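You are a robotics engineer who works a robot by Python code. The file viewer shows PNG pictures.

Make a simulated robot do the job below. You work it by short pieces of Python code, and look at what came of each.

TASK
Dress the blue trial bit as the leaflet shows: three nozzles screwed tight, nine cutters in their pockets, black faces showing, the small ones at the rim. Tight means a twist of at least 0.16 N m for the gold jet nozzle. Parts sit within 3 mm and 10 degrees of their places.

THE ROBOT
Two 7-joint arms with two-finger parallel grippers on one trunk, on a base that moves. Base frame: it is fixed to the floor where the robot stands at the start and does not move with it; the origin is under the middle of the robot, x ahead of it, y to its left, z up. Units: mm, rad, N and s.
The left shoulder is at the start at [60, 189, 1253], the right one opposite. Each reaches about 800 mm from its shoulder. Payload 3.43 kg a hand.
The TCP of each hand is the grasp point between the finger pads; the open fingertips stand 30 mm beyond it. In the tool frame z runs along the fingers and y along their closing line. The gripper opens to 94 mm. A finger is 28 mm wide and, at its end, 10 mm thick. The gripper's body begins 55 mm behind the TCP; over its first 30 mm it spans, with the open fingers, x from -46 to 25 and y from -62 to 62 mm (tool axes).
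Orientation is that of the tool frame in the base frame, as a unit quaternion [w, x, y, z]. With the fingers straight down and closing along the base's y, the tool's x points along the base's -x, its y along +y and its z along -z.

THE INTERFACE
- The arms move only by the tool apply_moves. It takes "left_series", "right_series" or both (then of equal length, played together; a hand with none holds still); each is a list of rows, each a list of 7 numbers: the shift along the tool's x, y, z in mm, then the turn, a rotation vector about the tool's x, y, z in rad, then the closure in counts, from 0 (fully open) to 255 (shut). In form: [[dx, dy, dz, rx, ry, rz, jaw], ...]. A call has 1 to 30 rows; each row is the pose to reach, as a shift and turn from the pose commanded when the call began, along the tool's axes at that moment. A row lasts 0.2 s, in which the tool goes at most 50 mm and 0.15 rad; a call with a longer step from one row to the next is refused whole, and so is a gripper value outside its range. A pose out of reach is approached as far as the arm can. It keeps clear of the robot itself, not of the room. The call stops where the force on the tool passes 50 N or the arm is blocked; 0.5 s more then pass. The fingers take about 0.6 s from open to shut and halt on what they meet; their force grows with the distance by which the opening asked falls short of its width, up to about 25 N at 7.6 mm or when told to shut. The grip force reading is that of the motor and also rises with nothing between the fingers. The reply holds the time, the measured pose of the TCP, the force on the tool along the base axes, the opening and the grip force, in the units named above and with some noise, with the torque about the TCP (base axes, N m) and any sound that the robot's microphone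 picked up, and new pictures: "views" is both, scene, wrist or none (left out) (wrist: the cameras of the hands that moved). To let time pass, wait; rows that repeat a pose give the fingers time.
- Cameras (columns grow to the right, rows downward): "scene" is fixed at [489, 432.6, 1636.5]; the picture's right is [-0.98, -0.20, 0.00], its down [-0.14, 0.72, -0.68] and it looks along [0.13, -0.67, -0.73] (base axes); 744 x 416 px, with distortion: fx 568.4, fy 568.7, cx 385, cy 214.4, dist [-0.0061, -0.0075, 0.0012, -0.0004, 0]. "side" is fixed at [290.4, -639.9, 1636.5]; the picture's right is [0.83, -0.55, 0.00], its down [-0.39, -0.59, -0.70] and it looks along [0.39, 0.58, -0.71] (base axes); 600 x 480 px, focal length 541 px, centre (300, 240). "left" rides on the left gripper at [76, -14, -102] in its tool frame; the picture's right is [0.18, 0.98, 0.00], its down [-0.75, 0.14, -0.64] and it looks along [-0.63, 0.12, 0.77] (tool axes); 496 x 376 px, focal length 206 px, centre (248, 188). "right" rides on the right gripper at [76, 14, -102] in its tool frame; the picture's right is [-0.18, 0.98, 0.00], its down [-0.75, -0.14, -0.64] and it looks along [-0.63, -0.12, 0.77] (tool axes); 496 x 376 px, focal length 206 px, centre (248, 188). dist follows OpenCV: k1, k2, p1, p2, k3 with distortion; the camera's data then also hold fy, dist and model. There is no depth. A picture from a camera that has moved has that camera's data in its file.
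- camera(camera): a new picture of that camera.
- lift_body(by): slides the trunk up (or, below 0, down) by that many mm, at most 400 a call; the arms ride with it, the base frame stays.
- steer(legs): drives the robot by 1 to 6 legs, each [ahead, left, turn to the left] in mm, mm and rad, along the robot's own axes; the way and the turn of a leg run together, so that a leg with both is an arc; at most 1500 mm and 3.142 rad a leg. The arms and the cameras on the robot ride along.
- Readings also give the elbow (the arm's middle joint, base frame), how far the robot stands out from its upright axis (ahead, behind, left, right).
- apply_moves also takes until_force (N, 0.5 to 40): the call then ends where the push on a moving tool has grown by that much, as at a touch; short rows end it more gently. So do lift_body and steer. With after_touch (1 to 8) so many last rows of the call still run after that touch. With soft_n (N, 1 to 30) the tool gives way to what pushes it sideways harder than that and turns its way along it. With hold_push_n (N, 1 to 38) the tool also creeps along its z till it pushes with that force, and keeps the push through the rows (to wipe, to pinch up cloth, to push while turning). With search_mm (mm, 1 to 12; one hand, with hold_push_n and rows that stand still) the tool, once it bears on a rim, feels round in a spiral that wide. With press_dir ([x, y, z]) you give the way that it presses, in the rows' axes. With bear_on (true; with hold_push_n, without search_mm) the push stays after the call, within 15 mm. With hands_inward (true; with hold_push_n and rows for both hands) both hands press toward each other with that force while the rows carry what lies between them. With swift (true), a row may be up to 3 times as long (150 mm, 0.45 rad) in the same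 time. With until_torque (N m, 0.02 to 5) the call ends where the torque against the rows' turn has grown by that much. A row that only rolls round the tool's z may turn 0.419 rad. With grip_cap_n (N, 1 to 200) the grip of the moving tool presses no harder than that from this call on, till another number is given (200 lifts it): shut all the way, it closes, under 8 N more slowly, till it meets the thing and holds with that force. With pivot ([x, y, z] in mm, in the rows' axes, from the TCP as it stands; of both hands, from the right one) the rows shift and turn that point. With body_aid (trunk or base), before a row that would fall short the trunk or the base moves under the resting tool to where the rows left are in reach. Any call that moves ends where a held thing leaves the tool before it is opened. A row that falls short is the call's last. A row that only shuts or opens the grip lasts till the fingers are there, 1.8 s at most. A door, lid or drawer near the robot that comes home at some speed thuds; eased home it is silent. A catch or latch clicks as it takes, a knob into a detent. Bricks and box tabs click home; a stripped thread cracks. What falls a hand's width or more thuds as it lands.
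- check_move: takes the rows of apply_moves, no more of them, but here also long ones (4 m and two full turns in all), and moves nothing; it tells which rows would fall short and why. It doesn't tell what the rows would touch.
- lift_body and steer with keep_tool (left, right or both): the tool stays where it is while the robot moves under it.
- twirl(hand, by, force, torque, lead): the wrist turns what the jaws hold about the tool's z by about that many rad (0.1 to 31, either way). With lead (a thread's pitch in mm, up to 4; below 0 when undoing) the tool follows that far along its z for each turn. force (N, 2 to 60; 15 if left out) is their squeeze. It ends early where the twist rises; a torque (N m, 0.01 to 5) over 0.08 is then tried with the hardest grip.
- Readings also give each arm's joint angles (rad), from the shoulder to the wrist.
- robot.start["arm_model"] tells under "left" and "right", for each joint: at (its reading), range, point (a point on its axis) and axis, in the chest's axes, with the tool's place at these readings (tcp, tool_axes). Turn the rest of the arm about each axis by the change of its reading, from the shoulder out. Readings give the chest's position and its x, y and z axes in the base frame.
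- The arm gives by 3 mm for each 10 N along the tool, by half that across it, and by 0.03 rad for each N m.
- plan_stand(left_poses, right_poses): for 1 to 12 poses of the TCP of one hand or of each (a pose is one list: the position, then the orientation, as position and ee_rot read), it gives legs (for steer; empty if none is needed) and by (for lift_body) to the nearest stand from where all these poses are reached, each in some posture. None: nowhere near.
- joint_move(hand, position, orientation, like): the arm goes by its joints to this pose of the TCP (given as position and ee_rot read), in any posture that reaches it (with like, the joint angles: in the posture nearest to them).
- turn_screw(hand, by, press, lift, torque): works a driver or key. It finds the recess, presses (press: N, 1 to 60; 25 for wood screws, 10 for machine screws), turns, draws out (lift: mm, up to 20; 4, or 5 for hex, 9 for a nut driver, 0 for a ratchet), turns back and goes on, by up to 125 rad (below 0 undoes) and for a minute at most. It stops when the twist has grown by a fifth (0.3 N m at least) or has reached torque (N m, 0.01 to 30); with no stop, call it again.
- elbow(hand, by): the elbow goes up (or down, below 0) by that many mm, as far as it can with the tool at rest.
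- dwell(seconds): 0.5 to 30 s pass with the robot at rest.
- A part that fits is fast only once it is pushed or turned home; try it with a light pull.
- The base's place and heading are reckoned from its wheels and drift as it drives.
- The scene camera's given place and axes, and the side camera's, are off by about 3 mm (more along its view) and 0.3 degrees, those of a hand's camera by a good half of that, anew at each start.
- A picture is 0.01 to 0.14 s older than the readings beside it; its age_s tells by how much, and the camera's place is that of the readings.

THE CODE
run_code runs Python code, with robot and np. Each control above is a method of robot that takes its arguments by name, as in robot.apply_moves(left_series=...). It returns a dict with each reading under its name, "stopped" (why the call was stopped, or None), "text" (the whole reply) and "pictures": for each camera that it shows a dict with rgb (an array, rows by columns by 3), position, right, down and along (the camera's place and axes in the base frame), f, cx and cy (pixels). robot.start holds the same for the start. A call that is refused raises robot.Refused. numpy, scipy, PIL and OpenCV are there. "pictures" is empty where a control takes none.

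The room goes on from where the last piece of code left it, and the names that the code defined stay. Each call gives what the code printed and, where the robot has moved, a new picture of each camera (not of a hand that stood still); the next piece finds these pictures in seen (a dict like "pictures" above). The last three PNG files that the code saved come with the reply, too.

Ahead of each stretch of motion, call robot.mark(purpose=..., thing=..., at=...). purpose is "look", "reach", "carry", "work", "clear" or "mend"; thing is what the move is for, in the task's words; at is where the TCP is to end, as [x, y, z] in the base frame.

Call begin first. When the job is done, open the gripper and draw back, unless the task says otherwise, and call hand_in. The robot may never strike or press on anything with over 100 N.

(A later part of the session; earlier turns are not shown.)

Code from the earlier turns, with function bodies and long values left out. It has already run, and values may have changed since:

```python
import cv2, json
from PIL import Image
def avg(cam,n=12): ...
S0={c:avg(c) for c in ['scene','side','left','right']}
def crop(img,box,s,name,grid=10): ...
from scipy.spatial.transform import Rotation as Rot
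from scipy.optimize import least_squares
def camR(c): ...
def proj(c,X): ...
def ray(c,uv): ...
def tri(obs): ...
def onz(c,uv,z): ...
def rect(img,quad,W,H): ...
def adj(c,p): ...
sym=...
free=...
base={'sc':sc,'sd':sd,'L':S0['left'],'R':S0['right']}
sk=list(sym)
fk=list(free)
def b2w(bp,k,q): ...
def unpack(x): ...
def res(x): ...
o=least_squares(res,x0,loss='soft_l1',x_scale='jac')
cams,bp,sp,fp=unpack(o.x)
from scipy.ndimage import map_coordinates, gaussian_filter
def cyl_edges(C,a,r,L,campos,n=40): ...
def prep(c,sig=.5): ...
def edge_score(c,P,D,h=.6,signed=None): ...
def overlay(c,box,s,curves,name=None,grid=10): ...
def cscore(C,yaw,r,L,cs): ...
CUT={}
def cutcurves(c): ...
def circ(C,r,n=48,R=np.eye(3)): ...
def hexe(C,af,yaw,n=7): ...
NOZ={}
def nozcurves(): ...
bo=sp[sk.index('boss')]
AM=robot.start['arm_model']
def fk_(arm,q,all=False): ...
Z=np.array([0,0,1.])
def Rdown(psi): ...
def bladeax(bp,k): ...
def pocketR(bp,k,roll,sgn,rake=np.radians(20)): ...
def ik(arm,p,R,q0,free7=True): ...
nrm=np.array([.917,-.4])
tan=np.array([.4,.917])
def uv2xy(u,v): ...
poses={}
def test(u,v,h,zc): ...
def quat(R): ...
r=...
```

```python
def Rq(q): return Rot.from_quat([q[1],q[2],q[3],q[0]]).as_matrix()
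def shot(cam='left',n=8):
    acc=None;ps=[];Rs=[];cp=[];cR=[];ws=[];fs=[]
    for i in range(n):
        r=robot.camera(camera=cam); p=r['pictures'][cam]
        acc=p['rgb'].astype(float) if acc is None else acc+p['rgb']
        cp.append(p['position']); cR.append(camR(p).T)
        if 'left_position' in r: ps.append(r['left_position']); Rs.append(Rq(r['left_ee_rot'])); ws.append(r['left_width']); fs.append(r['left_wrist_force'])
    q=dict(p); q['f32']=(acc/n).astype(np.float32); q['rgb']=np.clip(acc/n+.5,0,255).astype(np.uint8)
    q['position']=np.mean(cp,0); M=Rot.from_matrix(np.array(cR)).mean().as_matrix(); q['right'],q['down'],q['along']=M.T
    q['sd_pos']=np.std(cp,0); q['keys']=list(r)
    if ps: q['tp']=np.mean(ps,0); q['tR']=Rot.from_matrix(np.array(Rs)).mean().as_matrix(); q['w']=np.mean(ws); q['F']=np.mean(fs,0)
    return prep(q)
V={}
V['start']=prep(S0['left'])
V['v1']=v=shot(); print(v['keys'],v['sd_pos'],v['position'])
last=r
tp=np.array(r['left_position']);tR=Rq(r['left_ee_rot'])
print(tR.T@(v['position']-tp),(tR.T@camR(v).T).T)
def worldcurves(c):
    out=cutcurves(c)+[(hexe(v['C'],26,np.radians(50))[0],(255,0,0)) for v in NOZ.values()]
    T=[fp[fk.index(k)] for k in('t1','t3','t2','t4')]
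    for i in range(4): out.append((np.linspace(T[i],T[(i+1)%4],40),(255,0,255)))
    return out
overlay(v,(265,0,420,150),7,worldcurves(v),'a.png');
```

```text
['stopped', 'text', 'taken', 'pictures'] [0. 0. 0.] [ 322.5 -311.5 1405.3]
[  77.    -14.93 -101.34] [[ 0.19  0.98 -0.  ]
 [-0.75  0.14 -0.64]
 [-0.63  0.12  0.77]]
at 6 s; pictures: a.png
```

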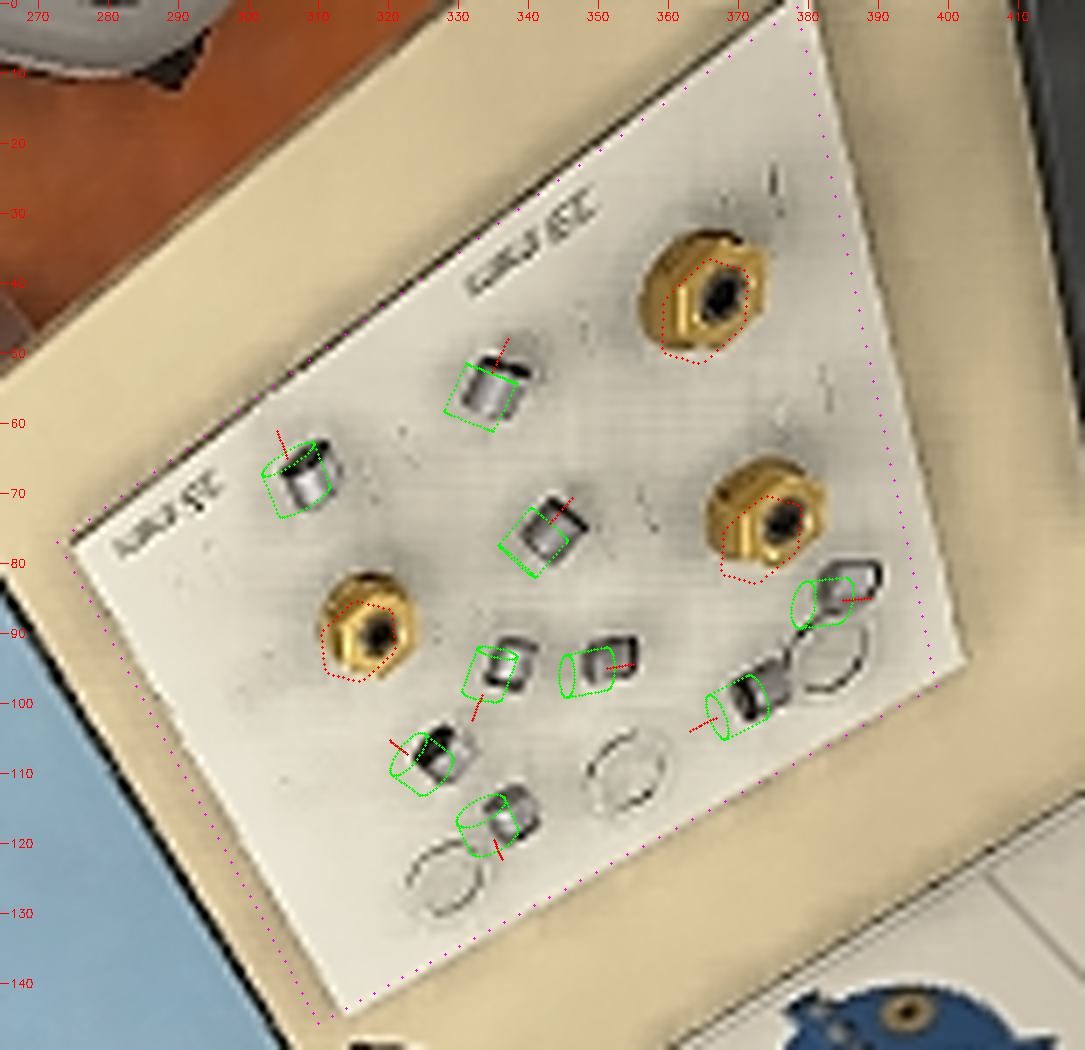

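```python
obs1={'nozA':(318.4,90.2),'nozB':(376.5,74),'nozC':(367.7,41.8),'t3':(274.3,76.8),'t2':(313.7,144.4),'t4':(402.8,94),'ring1':(328,125),'ring2':(354,109.8)}
PIV=np.array([650,-200,0.])
def W2Q(od,X): return (np.array(X)-PIV)@Rot.from_euler('z',od[2]).as_matrix().T+PIV+[od[0],od[1],0]
vc=adj(v,np.r_[0,0,0,0,0,0])
o1=least_squares(lambda od: np.concatenate([proj(vc,W2Q(od,fp[fk.index(k)]))[0]-uv for k,uv in obs1.items()]),[0,0,0],x_scale=[1,1,.01]); OD=o1.x
print(OD[:2],np.degrees(OD[2]),o1.fun)
# nominal camera mount, tool <- camera
az=np.radians(-10.66); pit=np.radians(40)
al=np.array([-np.sin(pit)*np.cos(az),-np.sin(pit)*np.sin(az),np.cos(pit)]); ri=np.array([-np.sin(az),np.cos(az),0]); MR=np.c_[ri,np.cross(al,ri),al]; MP=np.array([76.2,-14.3,-101.7])
def toolpose(c):
    R=Rot.from_matrix(camR(c).T@MR.T).as_matrix(); return c['position']-R@MP,R
def now():
    return toolpose(robot.camera(camera='left')['pictures']['left'])
print(now(), r['left_position'])
def jaw(w): return float(np.clip(255*(1-w/94.),0,255))
JAW=0
def rows_for(way,p0,R0,j0,step=40,rstep=.13,ease=True):
    """way: list of (p,R,jaw); positions rounded at the corners, turn spread over each leg"""
    pts=[(p0,R0,j0)]+way; dense=[]
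    for (pa,Ra,ja),(pb,Rb,jb) in zip(pts[:-1],pts[1:]):
        rv=Rot.from_matrix(Ra.T@Rb).as_rotvec(); cost=max(np.linalg.norm(pb-pa)/step,np.linalg.norm(rv)/rstep,1e-3)
        n=max(2,int(cost*10))
        for i in range(1,n+1):
            s=i/n; dense.append((cost/n,pa+(pb-pa)*s,Ra@Rot.from_rotvec(rv*s).as_matrix(),ja+(jb-ja)*s))
    cs=np.cumsum([d[0] for d in dense]); T=cs[-1]
    n=int(np.ceil(T))+(1 if ease and T>2 else 0); w=np.ones(n)
    if ease and T>2: w[0]=w[-1]=.5
    tt=np.cumsum(w)/w.sum()*T; rows=[]
    for t in tt:
        i=min(np.searchsorted(cs,t-1e-9),len(dense)-1); _,p,R,j=dense[i]
        rows.append([float(a) for a in np.r_[R0.T@(p-p0),Rot.from_matrix(R0.T@R).as_rotvec(),round(j)]])
    return rows
LOG=[]
def report(r):
    p,R=now(); LOG.append((p,R,r['left_position'],r['left_ee_rot']))
    print('stop:',r['stopped'],'| p',p,'psi %.1f'%np.degrees(np.arctan2(R[1,1],R[0,1])),'z',R[:,2].round(3).tolist(),'w',r['left_width'],'gf',r['left_gripper_force'],'F',r['left_wrist_force'],'T',r['left_wrist_torque'],'q',r['left_joint angles'],'chest z',r['chest position'][2])
    for l in r['text'].split('\n'):
        if not l.startswith(('left_','right_','time_s','trunk','robot x','stands','chest')): print('   ',l)
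def go(way,step=40,rstep=.13,check=False,extra=0,**kw):
    global JAW,last
    p0,R0=now(); way=[(np.array(p,float),R,j) for p,R,j in way]; rows=rows_for(way,p0,R0,JAW,step,rstep); rows+=[rows[-1]]*extra
    if check: print(len(rows),robot.check_move(left_series=rows)['text']); return
    last=r=robot.apply_moves(left_series=rows,**kw); JAW=way[-1][2]; report(r)
    if not r['stopped']:
        p,R=now(); print('    err',p-way[-1][0],np.degrees(Rot.from_matrix(R@way[-1][1].T).as_rotvec()))
    return r
nA=W2Q(OD,NOZ['nozA']['C']); print(nA)
RA=Rdown(np.radians(50)+OD[2])
go([(nA+[-40,-10,200],RA,jaw(70)),(nA+[0,0,60],RA,jaw(50))],check=True)
```

```text
[0.04 8.28] 1.4800661173755147 [-0.06 -0.16 -0.11 -0.17 -0.13 -0.4   0.58  0.14 -0.13  0.29 -0.51  0.04  0.13  0.39  0.26 -0.01]
(array([ 364.63, -376.22, 1303.37]), array([[-0.38,  0.93,  0.  ],
       [ 0.93,  0.38,  0.  ],
       [ 0.  ,  0.  , -1.  ]])) [365.5, -377.0, 1303.9]
[ 558.39 -334.58  829.38]
13 every row is in reach
at 6 s; pictures: scene, side
```

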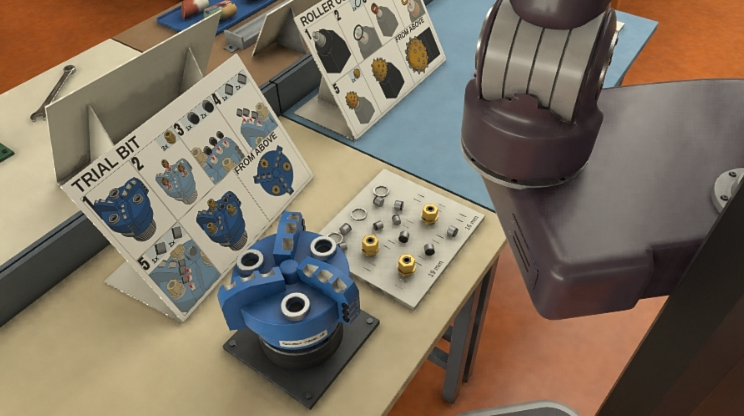

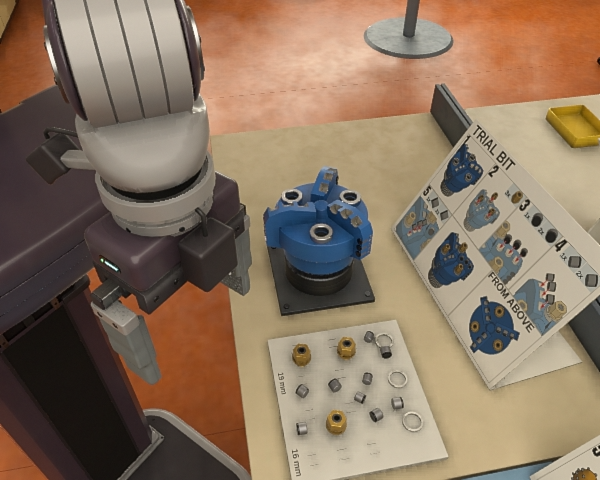

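```python
robot.mark(purpose='reach',thing='gold jet nozzle',at=list(map(float,nA+[0,0,15])))
go([(nA+[-25,-6,190],RA,jaw(66)),(nA+[0,0,55],RA,jaw(50))])
V['v2']=v=shot()
def Qcurves(c): return [(W2Q(OD,P),col) for P,col in worldcurves(dict(position=c['position']))]
overlay(v,(120,20,440,260),4,Qcurves(v),'a.png',20);
```

```text
stop: None | p [ 558.16 -334.21  887.11] psi 51.3 z [-0.003, -0.001, -1.0] w 50.2 gf 0.1 F [1.1, 0.2, 0.3] T [-0.02, 0.02, -0.02] q [-0.009, 1.08, 0.768, 1.272, 0.106, 0.021, 0.41] chest z 1362.3
    left joints allow a turn about the tool's z of: [6.283, -5.236]
    err [-0.22  0.37  2.74] [-0.04  0.18 -0.22]
at 9 s; pictures: scene, left, side, a.png
```

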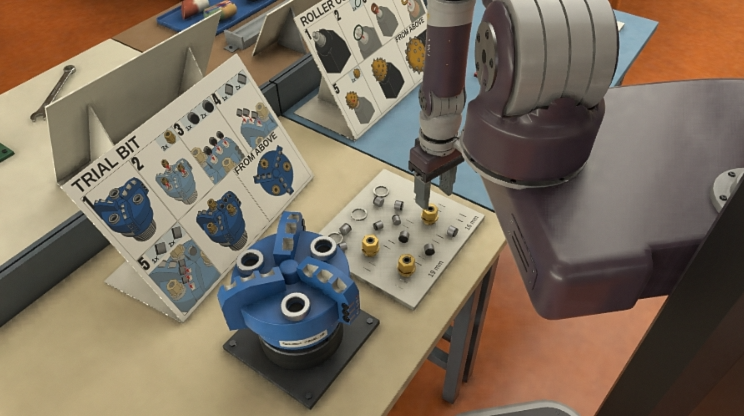

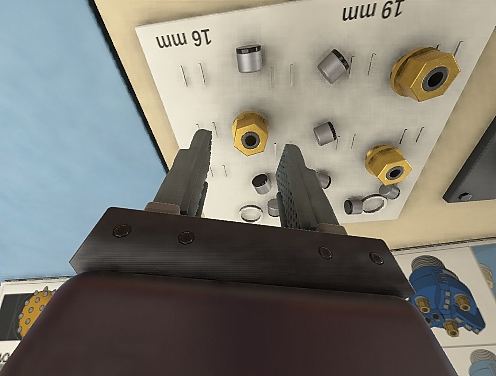

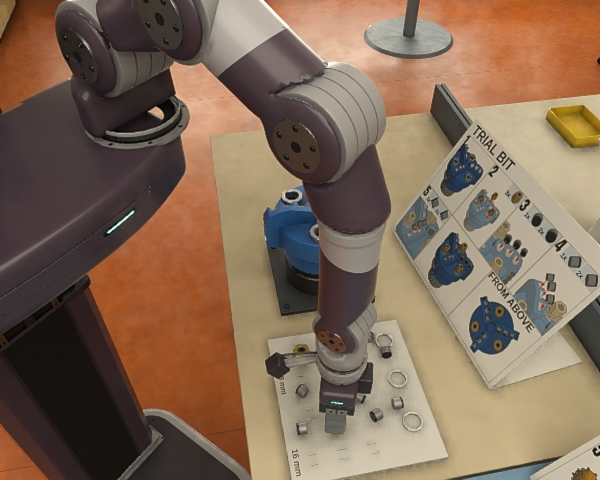

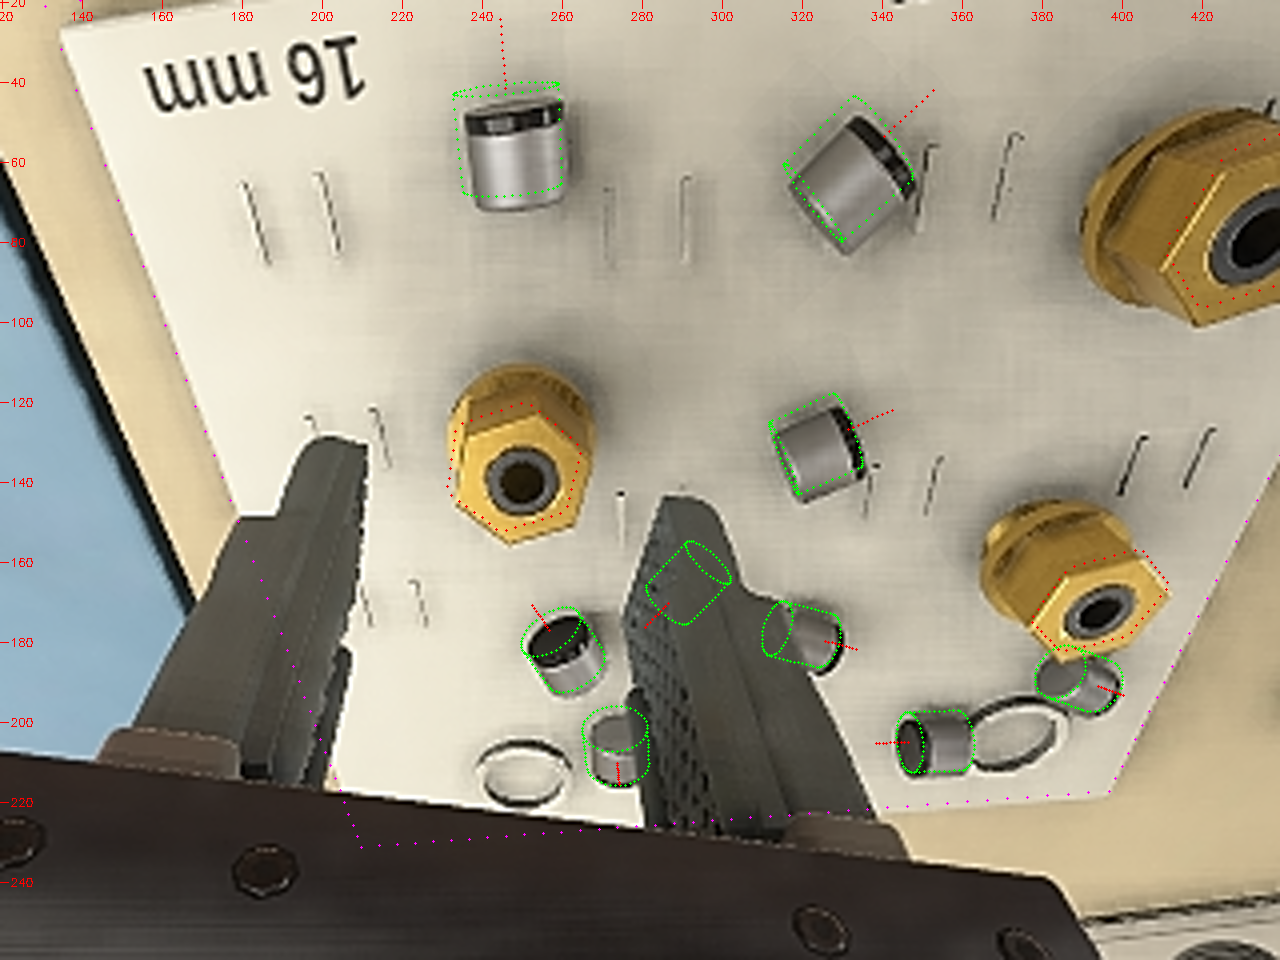

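```python
crop(v['f32'],(175,100,325,200),8,'a.png',5)
crop(v['f32'],(355,35,470,225),6,'b.png',5)
crop(V['v1']['f32'],(130,110,370,230),5,'c.png',10)
print(now(),v['position'])
```

```text
(array([ 558.16, -334.21,  887.11]), array([[-0.78,  0.63, -0.  ],
       [ 0.63,  0.78, -0.  ],
       [ 0.  , -0.  , -1.  ]])) [ 490.1 -297.6  989. ]
at 9 s; pictures: a.png, b.png, c.png
```

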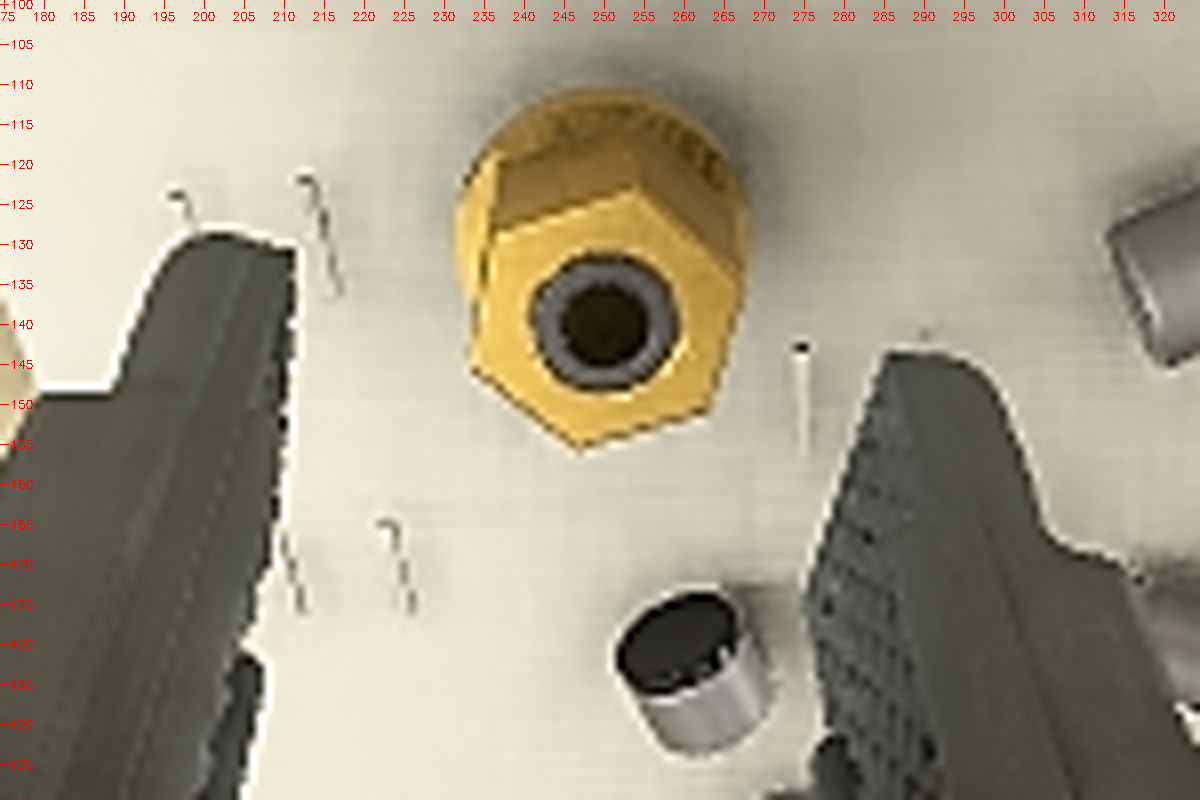

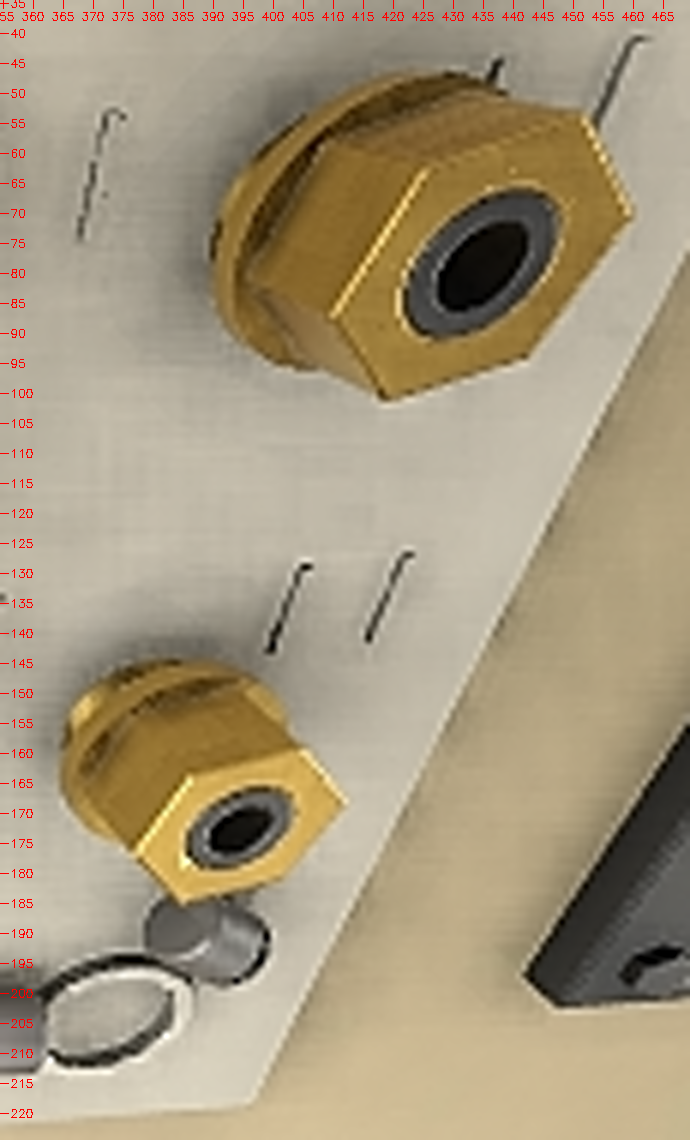

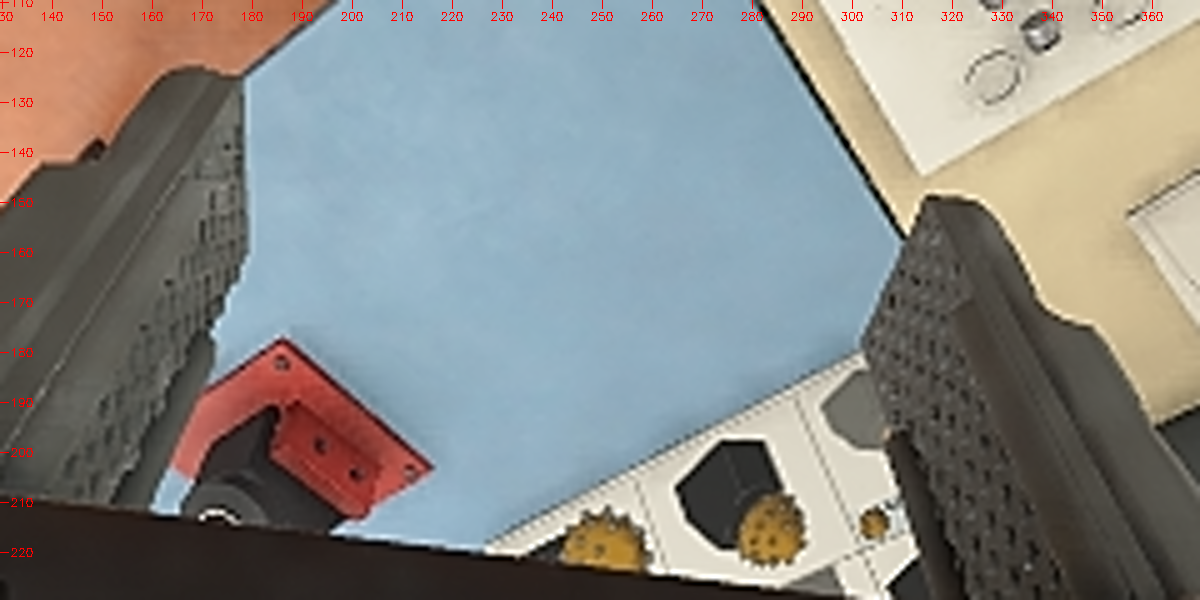

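```python
PAR={};PRI={};GR={}
def par(n,v,s=None):
    PAR[n]=np.atleast_1d(np.array(v,float)).copy(); PRI[n]=(PAR[n].copy(),np.broadcast_to(np.array(1e3 if s is None else s,float),PAR[n].shape).copy())
def rz(a): c,s=np.cos(a),np.sin(a); return np.array([[c,-s,0],[s,c,0],[0,0,1.]])
def rv(v): return cv2.Rodrigues(np.array(v,float))[0]
def addview(n,c,hand=True):
    V[n]=c
    if hand: c['T']=toolpose(c); par('d_'+n,np.zeros(6),[.3,.3,.3,.0007,.0007,.0007])
def tool(n,P=None):
    P=PAR if P is None else P; p,R=V[n]['T']; d=P['d_'+n]; return p+d[:3],rv(d[3:])@R
def cam(n,P=None):
    P=PAR if P is None else P; c=V[n]; o={k:c[k] for k in('f','cx','cy','fy','dist','g','f32') if k in c}
    if 'T' in c:
        p,R=tool(n,P); he=P['he']; o['position']=p+R@(MP+he[:3]); M=R@rv(he[3:])@MR; o['cx']-=.5;o['cy']-=.5
    else:
        b=base[c['fix']]; d=P[c['fix']]; od=P['od']; o['position']=W2Q(od,b['position']+d[:3]); M=rz(od[2])@rv(d[3:])@camR(b).T
    o['right'],o['down'],o['along']=M.T; return o
def vdeps(n): return ['he','d_'+n] if 'T' in V[n] else [V[n]['fix'],'od']
def addg(key,view,deps,fn,uv,nrm_=None,sig=.4): GR[key]=dict(view=view,deps=vdeps(view)+deps,fn=fn,uv=np.atleast_2d(np.array(uv,float)),n=nrm_,sig=sig)
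def gres(g,P):
    e=proj(cam(g['view'],P),g['fn'](P))-g['uv']
    return (e.ravel() if g['n'] is None else (e*g['n']).sum(1))/g['sig']
COV={}
def solve(free=None,it=4):
    names=[n for n in PAR if free is None or n in free]; off={};N=0
    for n in names: off[n]=N;N+=len(PAR[n])
    gs=[g for g in GR.values() if any(d in off for d in g['deps'])]
    for _ in range(it):
        H=np.zeros((N,N));b=np.zeros(N)
        for n in names:
            i=np.arange(len(PAR[n]))+off[n]; m,s=PRI[n]; H[i,i]+=1/s**2; b[i]-=(PAR[n]-m)/s**2
        for g in gs:
            r0=gres(g,PAR);J=[];idx=[]
            for d in dict.fromkeys(g['deps']):
                if d not in off: continue
                for j in range(len(PAR[d])):
                    PAR[d][j]+=1e-4; J.append((gres(g,PAR)-r0)/1e-4); PAR[d][j]-=1e-4; idx.append(off[d]+j)
            J=np.array(J); w=1/(1+(r0/2)**2); H[np.ix_(idx,idx)]+=(J*w)@J.T; b[idx]-=(J*w)@r0
        dx=np.linalg.solve(H,b)
        for n in names: PAR[n]+=dx[off[n]:off[n]+len(PAR[n])]
    Cv=np.sqrt(np.diag(np.linalg.inv(H)))
    for n in names: COV[n]=Cv[off[n]:off[n]+len(PAR[n])]
def rms(sub=''):
    print(' '.join('%s:%.2f'%(k,np.sqrt(np.mean((gres(g,PAR)*g['sig'])**2))) for k,g in GR.items() if sub in k))
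par('he',np.zeros(6),[1.7,1.7,2,.003,.003,.003]); par('od',OD,[20,20,.05])
for n in('sc','sd'): par(n,o.x[:6] if n=='sc' else o.x[6:12],[3,3,3,.005,.005,.005]); PRI[n][0][:]=0; c=dict(prep(base[n])); c['fix']=n; addview(n,c,False)
addview('v1',V['v1']);addview('v2',V['v2'])
par('zt',793.4);par('nsh',[26,36],[.5,3]);par('fing',[14,30,0],[.3,.3,1.5])
T_=[W2Q(OD,fp[fk.index(k)]) for k in('t1','t3','t2','t4')]
par('tray',list(np.mean(T_,0)[:2])+[np.radians(-21.3),247,268])
def traypt(P,s):
    t=P['tray']; s=np.atleast_2d(s); return np.c_[s*t[3:5]/2,np.zeros(len(s))]@rz(t[2]).T+[t[0],t[1],P['zt'][0]]
TC={'t1':(-1,1),'t3':(-1,-1),'t2':(1,-1),'t4':(1,1)}
for k in NOZ: par(k,list(W2Q(OD,NOZ[k]['C'])[:2])+[np.radians(51.5)])
def nozpt(P,k,i=None):
    C=np.array([P[k][0],P[k][1],P['zt'][0]+P['nsh'][1]])
    if i is None: return C
    a=P[k][2]+np.pi/6+np.array(i)*np.pi/3; return C+P['nsh'][0]/np.sqrt(3)*np.c_[np.cos(a),np.sin(a),0*a]
def addpt(view,k,uv,sig=.35):
    if k in TC: addg(view+'.'+k,view,['tray','zt'],lambda P:traypt(P,TC[k]),uv,sig=sig)
    elif k in NOZ: addg(view+'.'+k,view,[k,'zt','nsh'],lambda P:nozpt(P,k),uv,sig=sig)
    else:
        if k not in PAR: par(k,W2Q(OD,fp[fk.index(k)]))
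        addg(view+'.'+k,view,[k],lambda P:P[k],uv,sig=sig)
for k,l in free.items():
    for c,uv in l:
        if c in('sc','sd'): addpt(c,k,uv)
for k,uv in obs1.items(): addpt('v1',k,uv)
for k,uv in {'t3':(134.7,27),'t4':(396.7,218.2),'ring1':(249.8,212.5)}.items(): addpt('v2',k,uv,.6)
def addhex(view,k,uvs):
    c=cam(view); pr=proj(c,nozpt(PAR,k,np.arange(6))); pr+=np.mean(uvs,0)-pr.mean(0); i=[int(np.argmin(np.linalg.norm(pr-u,axis=1))) for u in uvs]
    addg(view+'.hex'+k,view,[k,'zt','nsh'],lambda P:nozpt(P,k,i),uvs,sig=.5)
addhex('v2','nozA',[(236,128.7),(254,122.5),(267.5,134.2),(263,151),(247,156),(233.2,145.8)])
addhex('v2','nozC',[(425.5,62.5),(451.7,53.3),(460.2,70),(442.5,94),(418.3,101.5),(409.8,87)])
addhex('v2','nozB',[(386.3,163.5),(404.7,159.2),(412.2,168),(401.2,181),(384.7,185.3),(377,177)])
def fingpts(P,view,w,l):
    p,R=tool(view,P); f=P['fing']; return p+np.array([[sx*f[0],sy*(w/2+f[2]),f[1]] for sx,sy in l])@R.T
addg('v2.f','v2',['fing'],lambda P:fingpts(P,'v2',50.2,[(1,-1),(1,1),(-1,1)]),[(211.6,130.7),(285.5,143.5),(275.2,174.5)],sig=.6)
addg('v1.f','v1',['fing'],lambda P:fingpts(P,'v1',93.9,[(1,-1),(1,1),(-1,1),(-1,-1)]),[(178.3,124.7),(315.2,148.8),(302,178.5),(179.5,159)],sig=.6)
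solve(it=8); rms()
for k in('he','od','zt','nsh','fing','tray','nozA','nozB','nozC','d_v1','d_v2'): print(k,PAR[k].round(4).tolist(),COV[k].round(3).tolist())
```

```text
sc.nozA:0.07 sd.nozA:0.07 sc.nozB:0.04 sd.nozB:0.09 sc.nozC:0.03 sd.nozC:0.10 sc.t1:0.12 sd.t1:0.12 sc.t2:0.11 sd.t2:0.01 sc.t3:0.20 sd.t4:0.12 sc.ring1:0.34 sd.ring1:0.15 sc.ring2:0.08 sd.ring2:0.13 v1.nozA:0.21 v1.nozB:0.04 v1.nozC:0.13 v1.t3:0.51 v1.t2:0.08 v1.t4:0.50 v1.ring1:0.18 v1.ring2:0.14 v2.t3:0.24 v2.t4:0.27 v2.ring1:0.79 v2.hexnozA:0.26 v2.hexnozC:0.24 v2.hexnozB:0.21 v2.f:0.19 v1.f:0.27
he [0.8873, 0.7489, 0.4897, -0.001, -0.0003, -0.0011] [0.707, 0.304, 1.13, 0.001, 0.002, 0.002]
od [0.5335, 7.5129, 0.031] [3.406, 2.948, 0.005]
zt [792.3168] [1.511]
nsh [26.7012, 36.6878] [0.179, 0.622]
fing [13.768, 29.9882, 1.092] [0.184, 0.297, 0.363]
tray [619.2325, -294.1885, -0.3695, 247.5484, 268.5338] [0.879, 0.59, 0.003, 0.834, 0.846]
nozA [562.2044, -332.776, 0.8956] [0.729, 0.528, 0.012]
nozB [656.6172, -227.1904, 0.9019] [0.98, 0.59, 0.014]
nozC [581.1713, -197.0635, 0.9059] [0.836, 0.593, 0.009]
d_v1 [0.0869, 0.0377, -0.0001, 0.0, -0.0002, 0.0] [0.292, 0.293, 0.297, 0.001, 0.001, 0.001]
d_v2 [-0.0871, -0.0376, 0.0014, -0.0001, 0.0001, -0.0] [0.292, 0.293, 0.298, 0.001, 0.001, 0.001]
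at 9 s; pictures: none, as the robot has not moved
```

```python
nA=nozpt(PAR,'nozA'); RA=Rdown(PAR['nozA'][2])
go([(nA+[0,0,38],RA,jaw(46)),(nA+[0,0,15],RA,jaw(42))],step=22)
go([(now()[0],now()[1],255)])
addview('v3',shot())
crop(V['v3']['f32'],(185,90,315,210),8,'a.png',5);
```

```text
stop: None | p [ 562.67 -333.77  843.97] psi 51.4 z [-0.002, 0.0, -1.0] w 42.0 gf 0.0 F [-0.3, 0.1, -1.1] T [0.01, 0.01, -0.04] q [0.005, 1.279, 0.661, 1.192, 0.11, 0.009, 0.394] chest z 1361.9
    left joints allow a turn about the tool's z of: [6.283, -5.236]
    err [ 0.47 -0.99 -0.04] [0.01 0.11 0.07]
stop: None | p [ 561.8  -332.84  841.88] psi 51.3 z [-0.001, -0.001, -1.0] w 26.9 gf 25.2 F [-0.4, -0.2, 0.1] T [0.02, 0.04, -0.02] q [0.003, 1.274, 0.674, 1.187, 0.108, 0.003, 0.396] chest z 1361.9
    left joints allow a turn about the tool's z of: [6.283, -5.236]
    err [-0.87  0.93 -2.08] [-0.08 -0.06 -0.1 ]
at 11 s; pictures: scene, left, side, a.png
```

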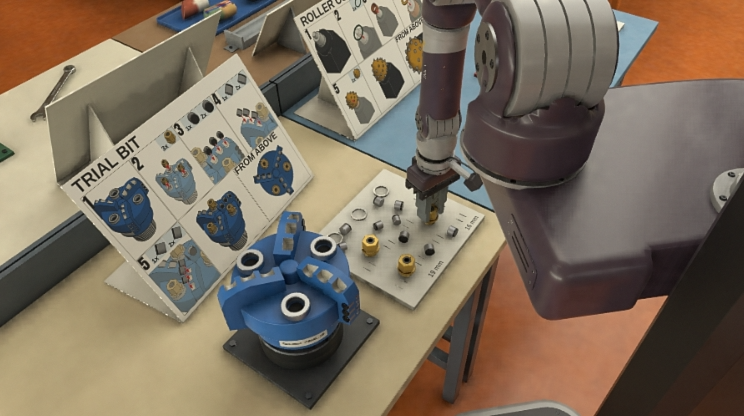

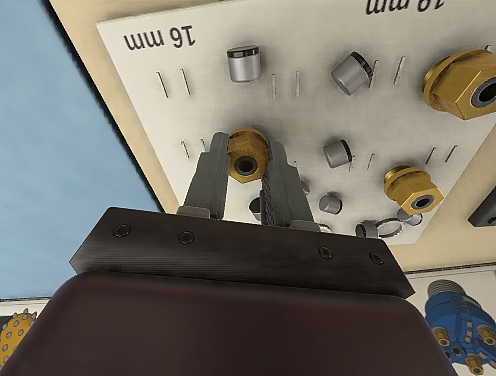

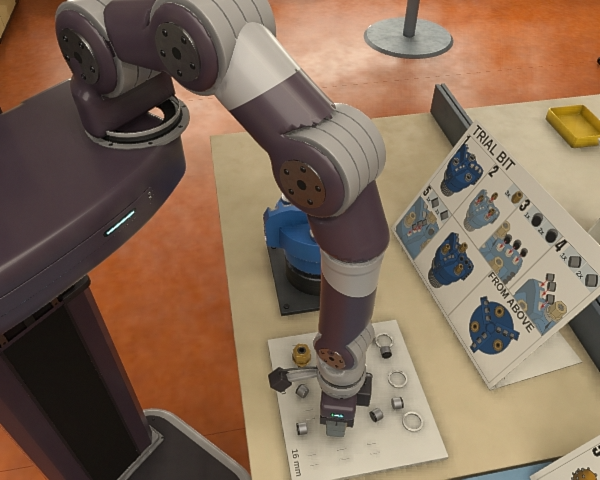

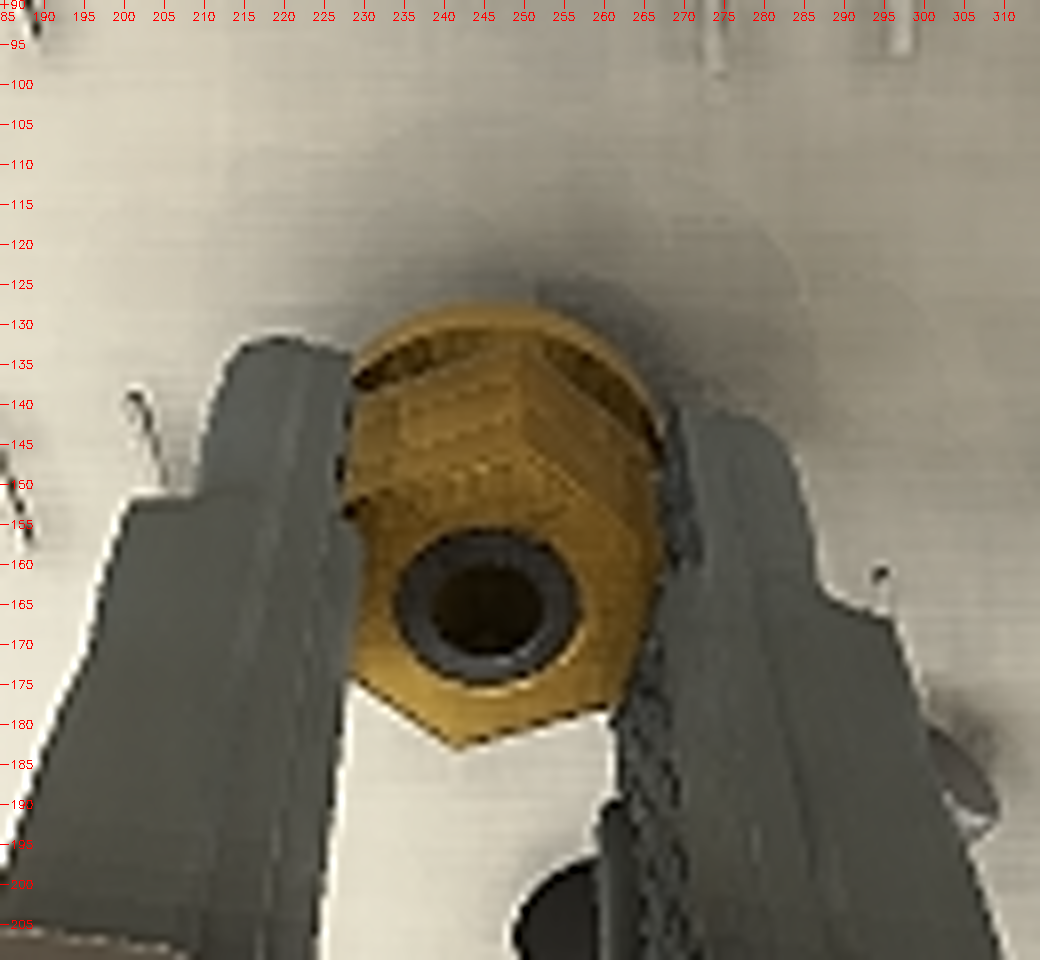

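```python
CMD=now()
def go(way,step=40,rstep=.13,check=False,extra=0,**kw):
    global JAW,last,CMD
    p0,R0=CMD; way=[(np.array(p,float),R,j) for p,R,j in way]; rows=rows_for(way,p0,R0,JAW,step,rstep); rows+=[rows[-1]]*extra
    if check: print(len(rows),robot.check_move(left_series=rows)['text']); return
    last=r=robot.apply_moves(left_series=rows,**kw); JAW=way[-1][2]; report(r); p,R=now()
    if not r['stopped'] and 'hold_push_n' not in kw:
        CMD=(way[-1][0],way[-1][1]); print('    err',p-way[-1][0],np.degrees(Rot.from_matrix(R@way[-1][1].T).as_rotvec()))
    else: CMD=(p,R)
    return r
par('bit',list(W2Q(PAR['od'],[bp[0],bp[1],0])[:2])+[bp[2]+PAR['od'][2]],[10,10,.1]); par('boss',bo); par('bossr',[12.7,19.3],[1,1])
B=[b2w(PAR['bit'],k,PAR['boss']) for k in range(3)]; print(B)
R1=Rdown(np.radians(100)); p=CMD[0]
robot.mark(purpose='carry',thing='gold jet nozzle',at=list(map(float,B[0]+[0,0,45])))
way=[(p+[0,0,50],RA,255),(p+[25,45,170],Rdown(np.radians(65)),255),(B[0]+[-45,-80,105],Rdown(np.radians(88)),255),(B[0]+[-6,-10,98],R1,255),(B[0]+[0,0,66],R1,255)]
go(way,check=True)
go(way,extra=2)
addview('v4',shot())
def bosscurves(): return [(circ(b2w(PAR['bit'],k,PAR['boss']),r)[0],(255,0,0)) for k in range(3) for r in PAR['bossr']]
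overlay(cam('v4'),(100,20,460,240),4,bosscurves(),'a.png',20);
```

```text
[array([688.32, -85.76, 968.96]), array([786.36, -35.61, 968.96]), array([693.91,  24.22, 968.96])]
13 every row is in reach
stop: None | p [ 688.43  -84.78 1036.22] psi 100.1 z [0.004, 0.001, -1.0] w 26.9 gf 24.8 F [0.4, 0.9, -0.7] T [0.02, 0.04, 0.02] q [0.97, 0.576, 0.703, 1.974, 0.017, -0.115, 0.372] chest z 1366.9
    left joints allow a turn about the tool's z of: [6.109, -5.411]
    err [0.11 0.98 1.27] [ 0.05 -0.24  0.1 ]
at 15 s; pictures: scene, left, side, a.png
```

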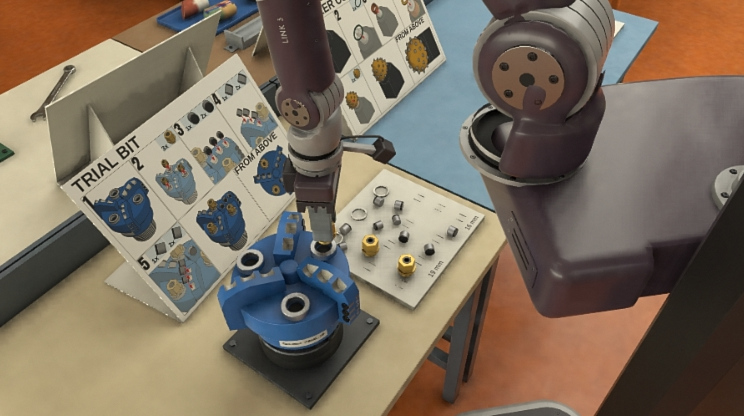

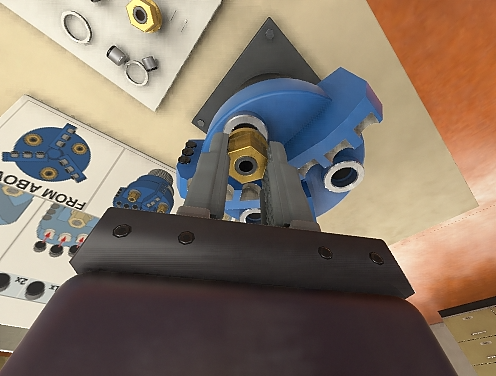

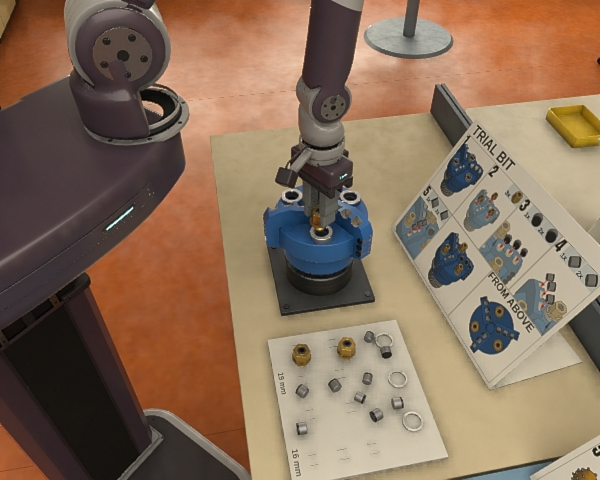

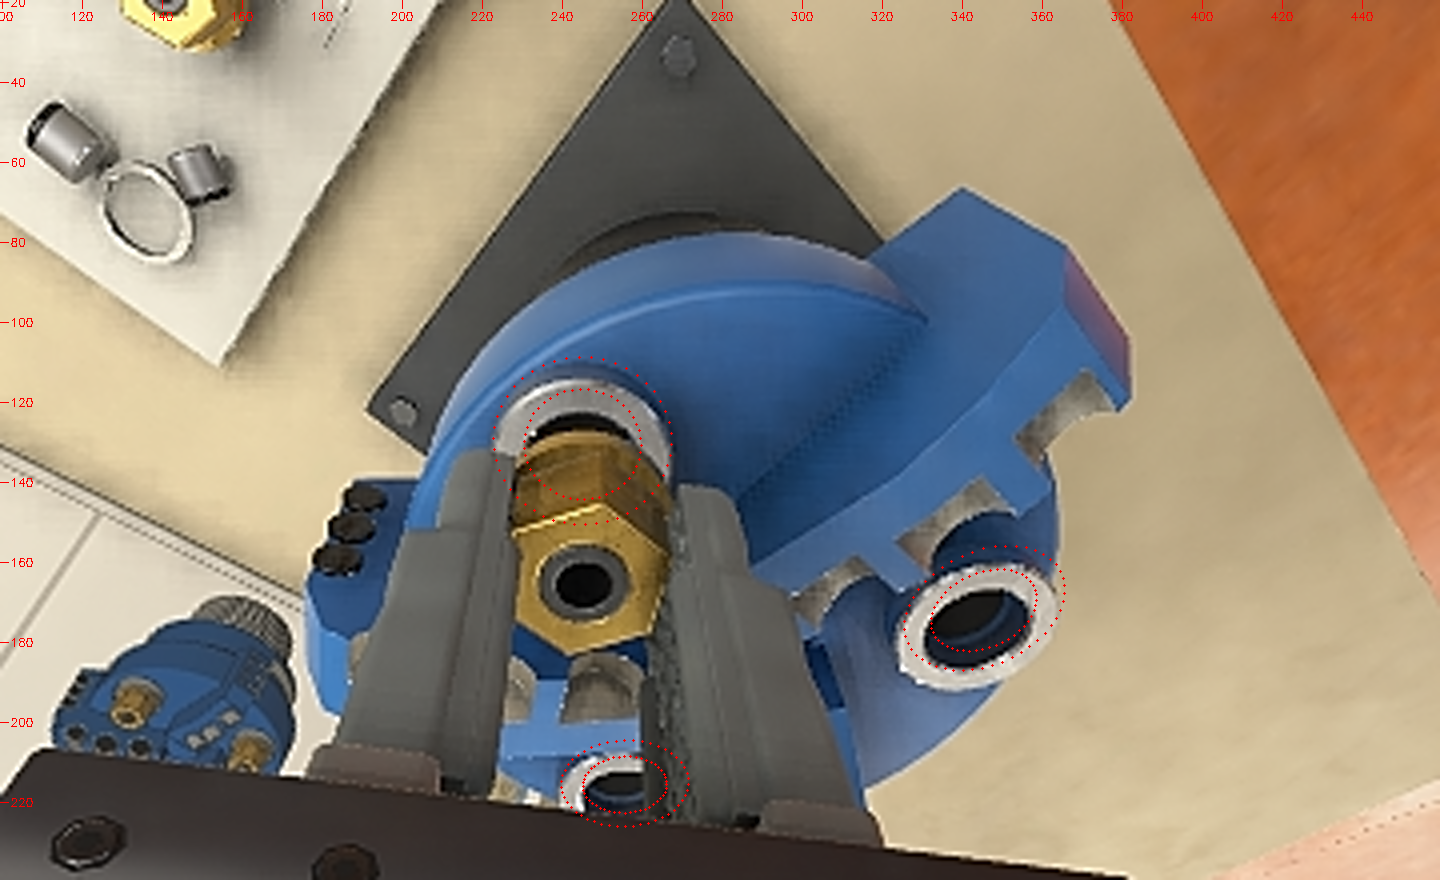

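```python
def gmask(view,w,held=None):
    "pixels hidden by the gripper in a hand view"
    c=cam(view); p,R=tool(view); m=np.zeros((376,496),np.uint8)
    cv2.fillPoly(m,[np.array([(106,203),(390,236),(420,295),(496,376),(0,376),(65,260)])],1)
    for s in(-1,1):
        for z0,z1,th,hw in((10,31,13,15),(-60,14,24,17)):
            pts=np.array([[x,s*y,z] for x in(-hw,hw) for y in(w/2-.5,w/2+th) for z in(z0,z1)])
            cv2.fillConvexPoly(m,cv2.convexHull(np.round(proj(c,p+pts@R.T)).astype(np.int32)),1)
    if held is not None: cv2.fillConvexPoly(m,cv2.convexHull(np.round(proj(c,p+held@R.T)).astype(np.int32)),1)
    V[view]['mask']=cv2.dilate(m,np.ones((3,3),np.uint8))
def addedge(key,view,deps,fn,tfn,chan=(1/3,1/3,1/3),pol=0,rng=2.5,thr=8,sig=.6,out=None,sel=None,usemask=True):
    """fn(P)->points, tfn(P)->tangents, out(P)->3D points a little to the 'outer' side; pol=+1: brighter outside"""
    c=cam(view); X=fn(PAR); u=proj(c,X); t=proj(c,X+.2*tfn(PAR))-u; t/=np.linalg.norm(t,axis=1)[:,None]+1e-9; n=np.c_[-t[:,1],t[:,0]]
    if out is not None: n*=np.sign(((proj(c,out(PAR))-u)*n).sum(1))[:,None]
    img=gaussian_filter(V[view]['f32']@np.array(chan,np.float32),.5); H,W=img.shape
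    s=np.arange(-rng,rng+.01,.125); f=lambda d: map_coordinates(img,[u[:,1:2]+n[:,1:2]*(s+d),u[:,0:1]+n[:,0:1]*(s+d)],order=3,mode='nearest')
    g=f(.5)-f(-.5); g=g*pol if pol else abs(g); i=g.argmax(1); gm=g.max(1); q=u+n*s[i][:,None]
    ok=(gm>thr)&(i>0)&(i<len(s)-1)&(q[:,0]>2)&(q[:,0]<W-3)&(q[:,1]>2)&(q[:,1]<H-3)&(((X-c['position'])@c['along'])>0)
    if usemask and 'mask' in V[view]:
        qi=np.clip(np.round(q).astype(int),0,[W-1,H-1]); ok&=V[view]['mask'][qi[:,1],qi[:,0]]==0
    if sel is not None: ok&=sel
    if ok.sum()<3: GR.pop(key,None); return
    addg(key,view,deps,lambda P:fn(P)[ok],q[ok],n[ok],sig)
def addboss(view,k,rng=2.5,n=28):
    for j,(pol,ch) in enumerate(((1,(1,0,0)),(-1,(1,0,0)))):
        fn=lambda P,j=j,d=0: circ(b2w(P['bit'],k,P['boss']),P['bossr'][j]+d,n)[0]
        addedge('%s.boss%d_%d'%(view,k,j),view,['bit','boss','bossr'],fn,lambda P:circ([0,0,0],1,n)[1],ch,pol,rng,25,.7,out=lambda P,fn=fn:fn(P,d=.3))
def showg(view,box,s,name,extra=[],grid=10):
    c=cam(view); im=overlay(c,box,s,extra,None,grid)
    for k,g in GR.items():
        if g['view']!=view: continue
        for a,b in zip(proj(c,g['fn'](PAR)),g['uv']):
            T=lambda u:(int((u[0]-box[0]+.5)*s),int((u[1]-box[1]+.5)*s))
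            cv2.circle(im,T(a),1,(255,0,0),-1); cv2.circle(im,T(b),1,(0,255,0),-1)
    Image.fromarray(im).save(name)
def addsym(view,name,k,uv,sig=.6): addg('%s.%s.%d'%(view,name,k),view,['bit','s_'+name],lambda P:b2w(P['bit'],k,P['s_'+name]),uv,sig=sig)
for q,k in zip(sp,sk):
    if k=='boss': continue
    par('s_'+k,q,[1e3,.05,1e3] if k in('A','Cfront') else None)
    if k in('A','Cfront'): PRI['s_'+k][0][1]=0
    for c,b,uv in sym[k]: addsym(c,k,b,uv)
nozhull=np.vstack([circ([0,0,z],r,12)[0] for z,r in((12,16.5),(32,17.5),(50,12))])
gmask('v4',26.9,nozhull); gmask('v3',26.9,nozhull); gmask('v2',50.2); gmask('v1',93.9)
addpt('v4','t4',(154.2,110.7),.6)
for c in('sc','sd'):
    for k in range(3): addboss(c,k)
addg('tmp','v4',['bit','boss'],lambda P:np.array([b2w(P['bit'],k,P['boss']) for k in(0,2)]),[(245,136.5),(343.7,176.3)],sig=1)
solve(it=4); GR.pop('tmp')
for rep in range(2):
    for c in('sc','sd','v4'):
        for k in range(3): addboss(c,k,2)
    solve(it=3)
rms('v4');rms('boss')
for k in('he','od','zt','bit','boss','bossr','d_v2','d_v4'): print(k,PAR[k].round(4).tolist(),COV[k].round(3).tolist())
showg('v4',(165,55,395,235),6,'a.png')
print([b2w(PAR['bit'],k,PAR['boss']) for k in range(3)])
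```

```text
v4.t4:0.32 v4.boss0_0:0.28 v4.boss0_1:0.31 v4.boss1_0:0.36 v4.boss1_1:0.44 v4.boss2_0:0.48 v4.boss2_1:0.52
sc.boss0_0:0.22 sc.boss0_1:0.26 sc.boss1_0:0.19 sc.boss1_1:0.33 sc.boss2_0:0.25 sc.boss2_1:0.30 sd.boss0_0:0.35 sd.boss0_1:0.47 sd.boss1_0:0.27 sd.boss1_1:0.53 sd.boss2_0:0.30 sd.boss2_1:0.41 v4.boss0_0:0.28 v4.boss0_1:0.31 v4.boss1_0:0.36 v4.boss1_1:0.44 v4.boss2_0:0.48 v4.boss2_1:0.52
he [0.7379, 0.8895, 0.4115, -0.0015, 0.0013, 0.0011] [0.61, 0.272, 1.001, 0.001, 0.001, 0.002]
od [2.5601, 5.3322, 0.0261] [2.703, 2.519, 0.003]
zt [792.0778] [1.457]
bit [727.9849, -31.1514, 4.8663] [0.748, 0.5, 0.006]
boss [47.3721, 42.892, 969.3997] [0.263, 0.281, 1.185]
bossr [13.024, 19.8697] [0.087, 0.101]
d_v2 [0.0072, 0.0334, 0.0803, 0.0, 0.0, -0.0001] [0.276, 0.273, 0.288, 0.001, 0.001, 0.001]
d_v4 [-0.1092, -0.0265, -0.1122, -0.0001, 0.0002, -0.0] [0.287, 0.285, 0.284, 0.001, 0.001, 0.001]
[array([692.86, -84.54, 969.4 ]), array([791.78, -34.88, 969.4 ]), array([699.31,  25.96, 969.4 ])]
at 15 s; pictures: a.png
```

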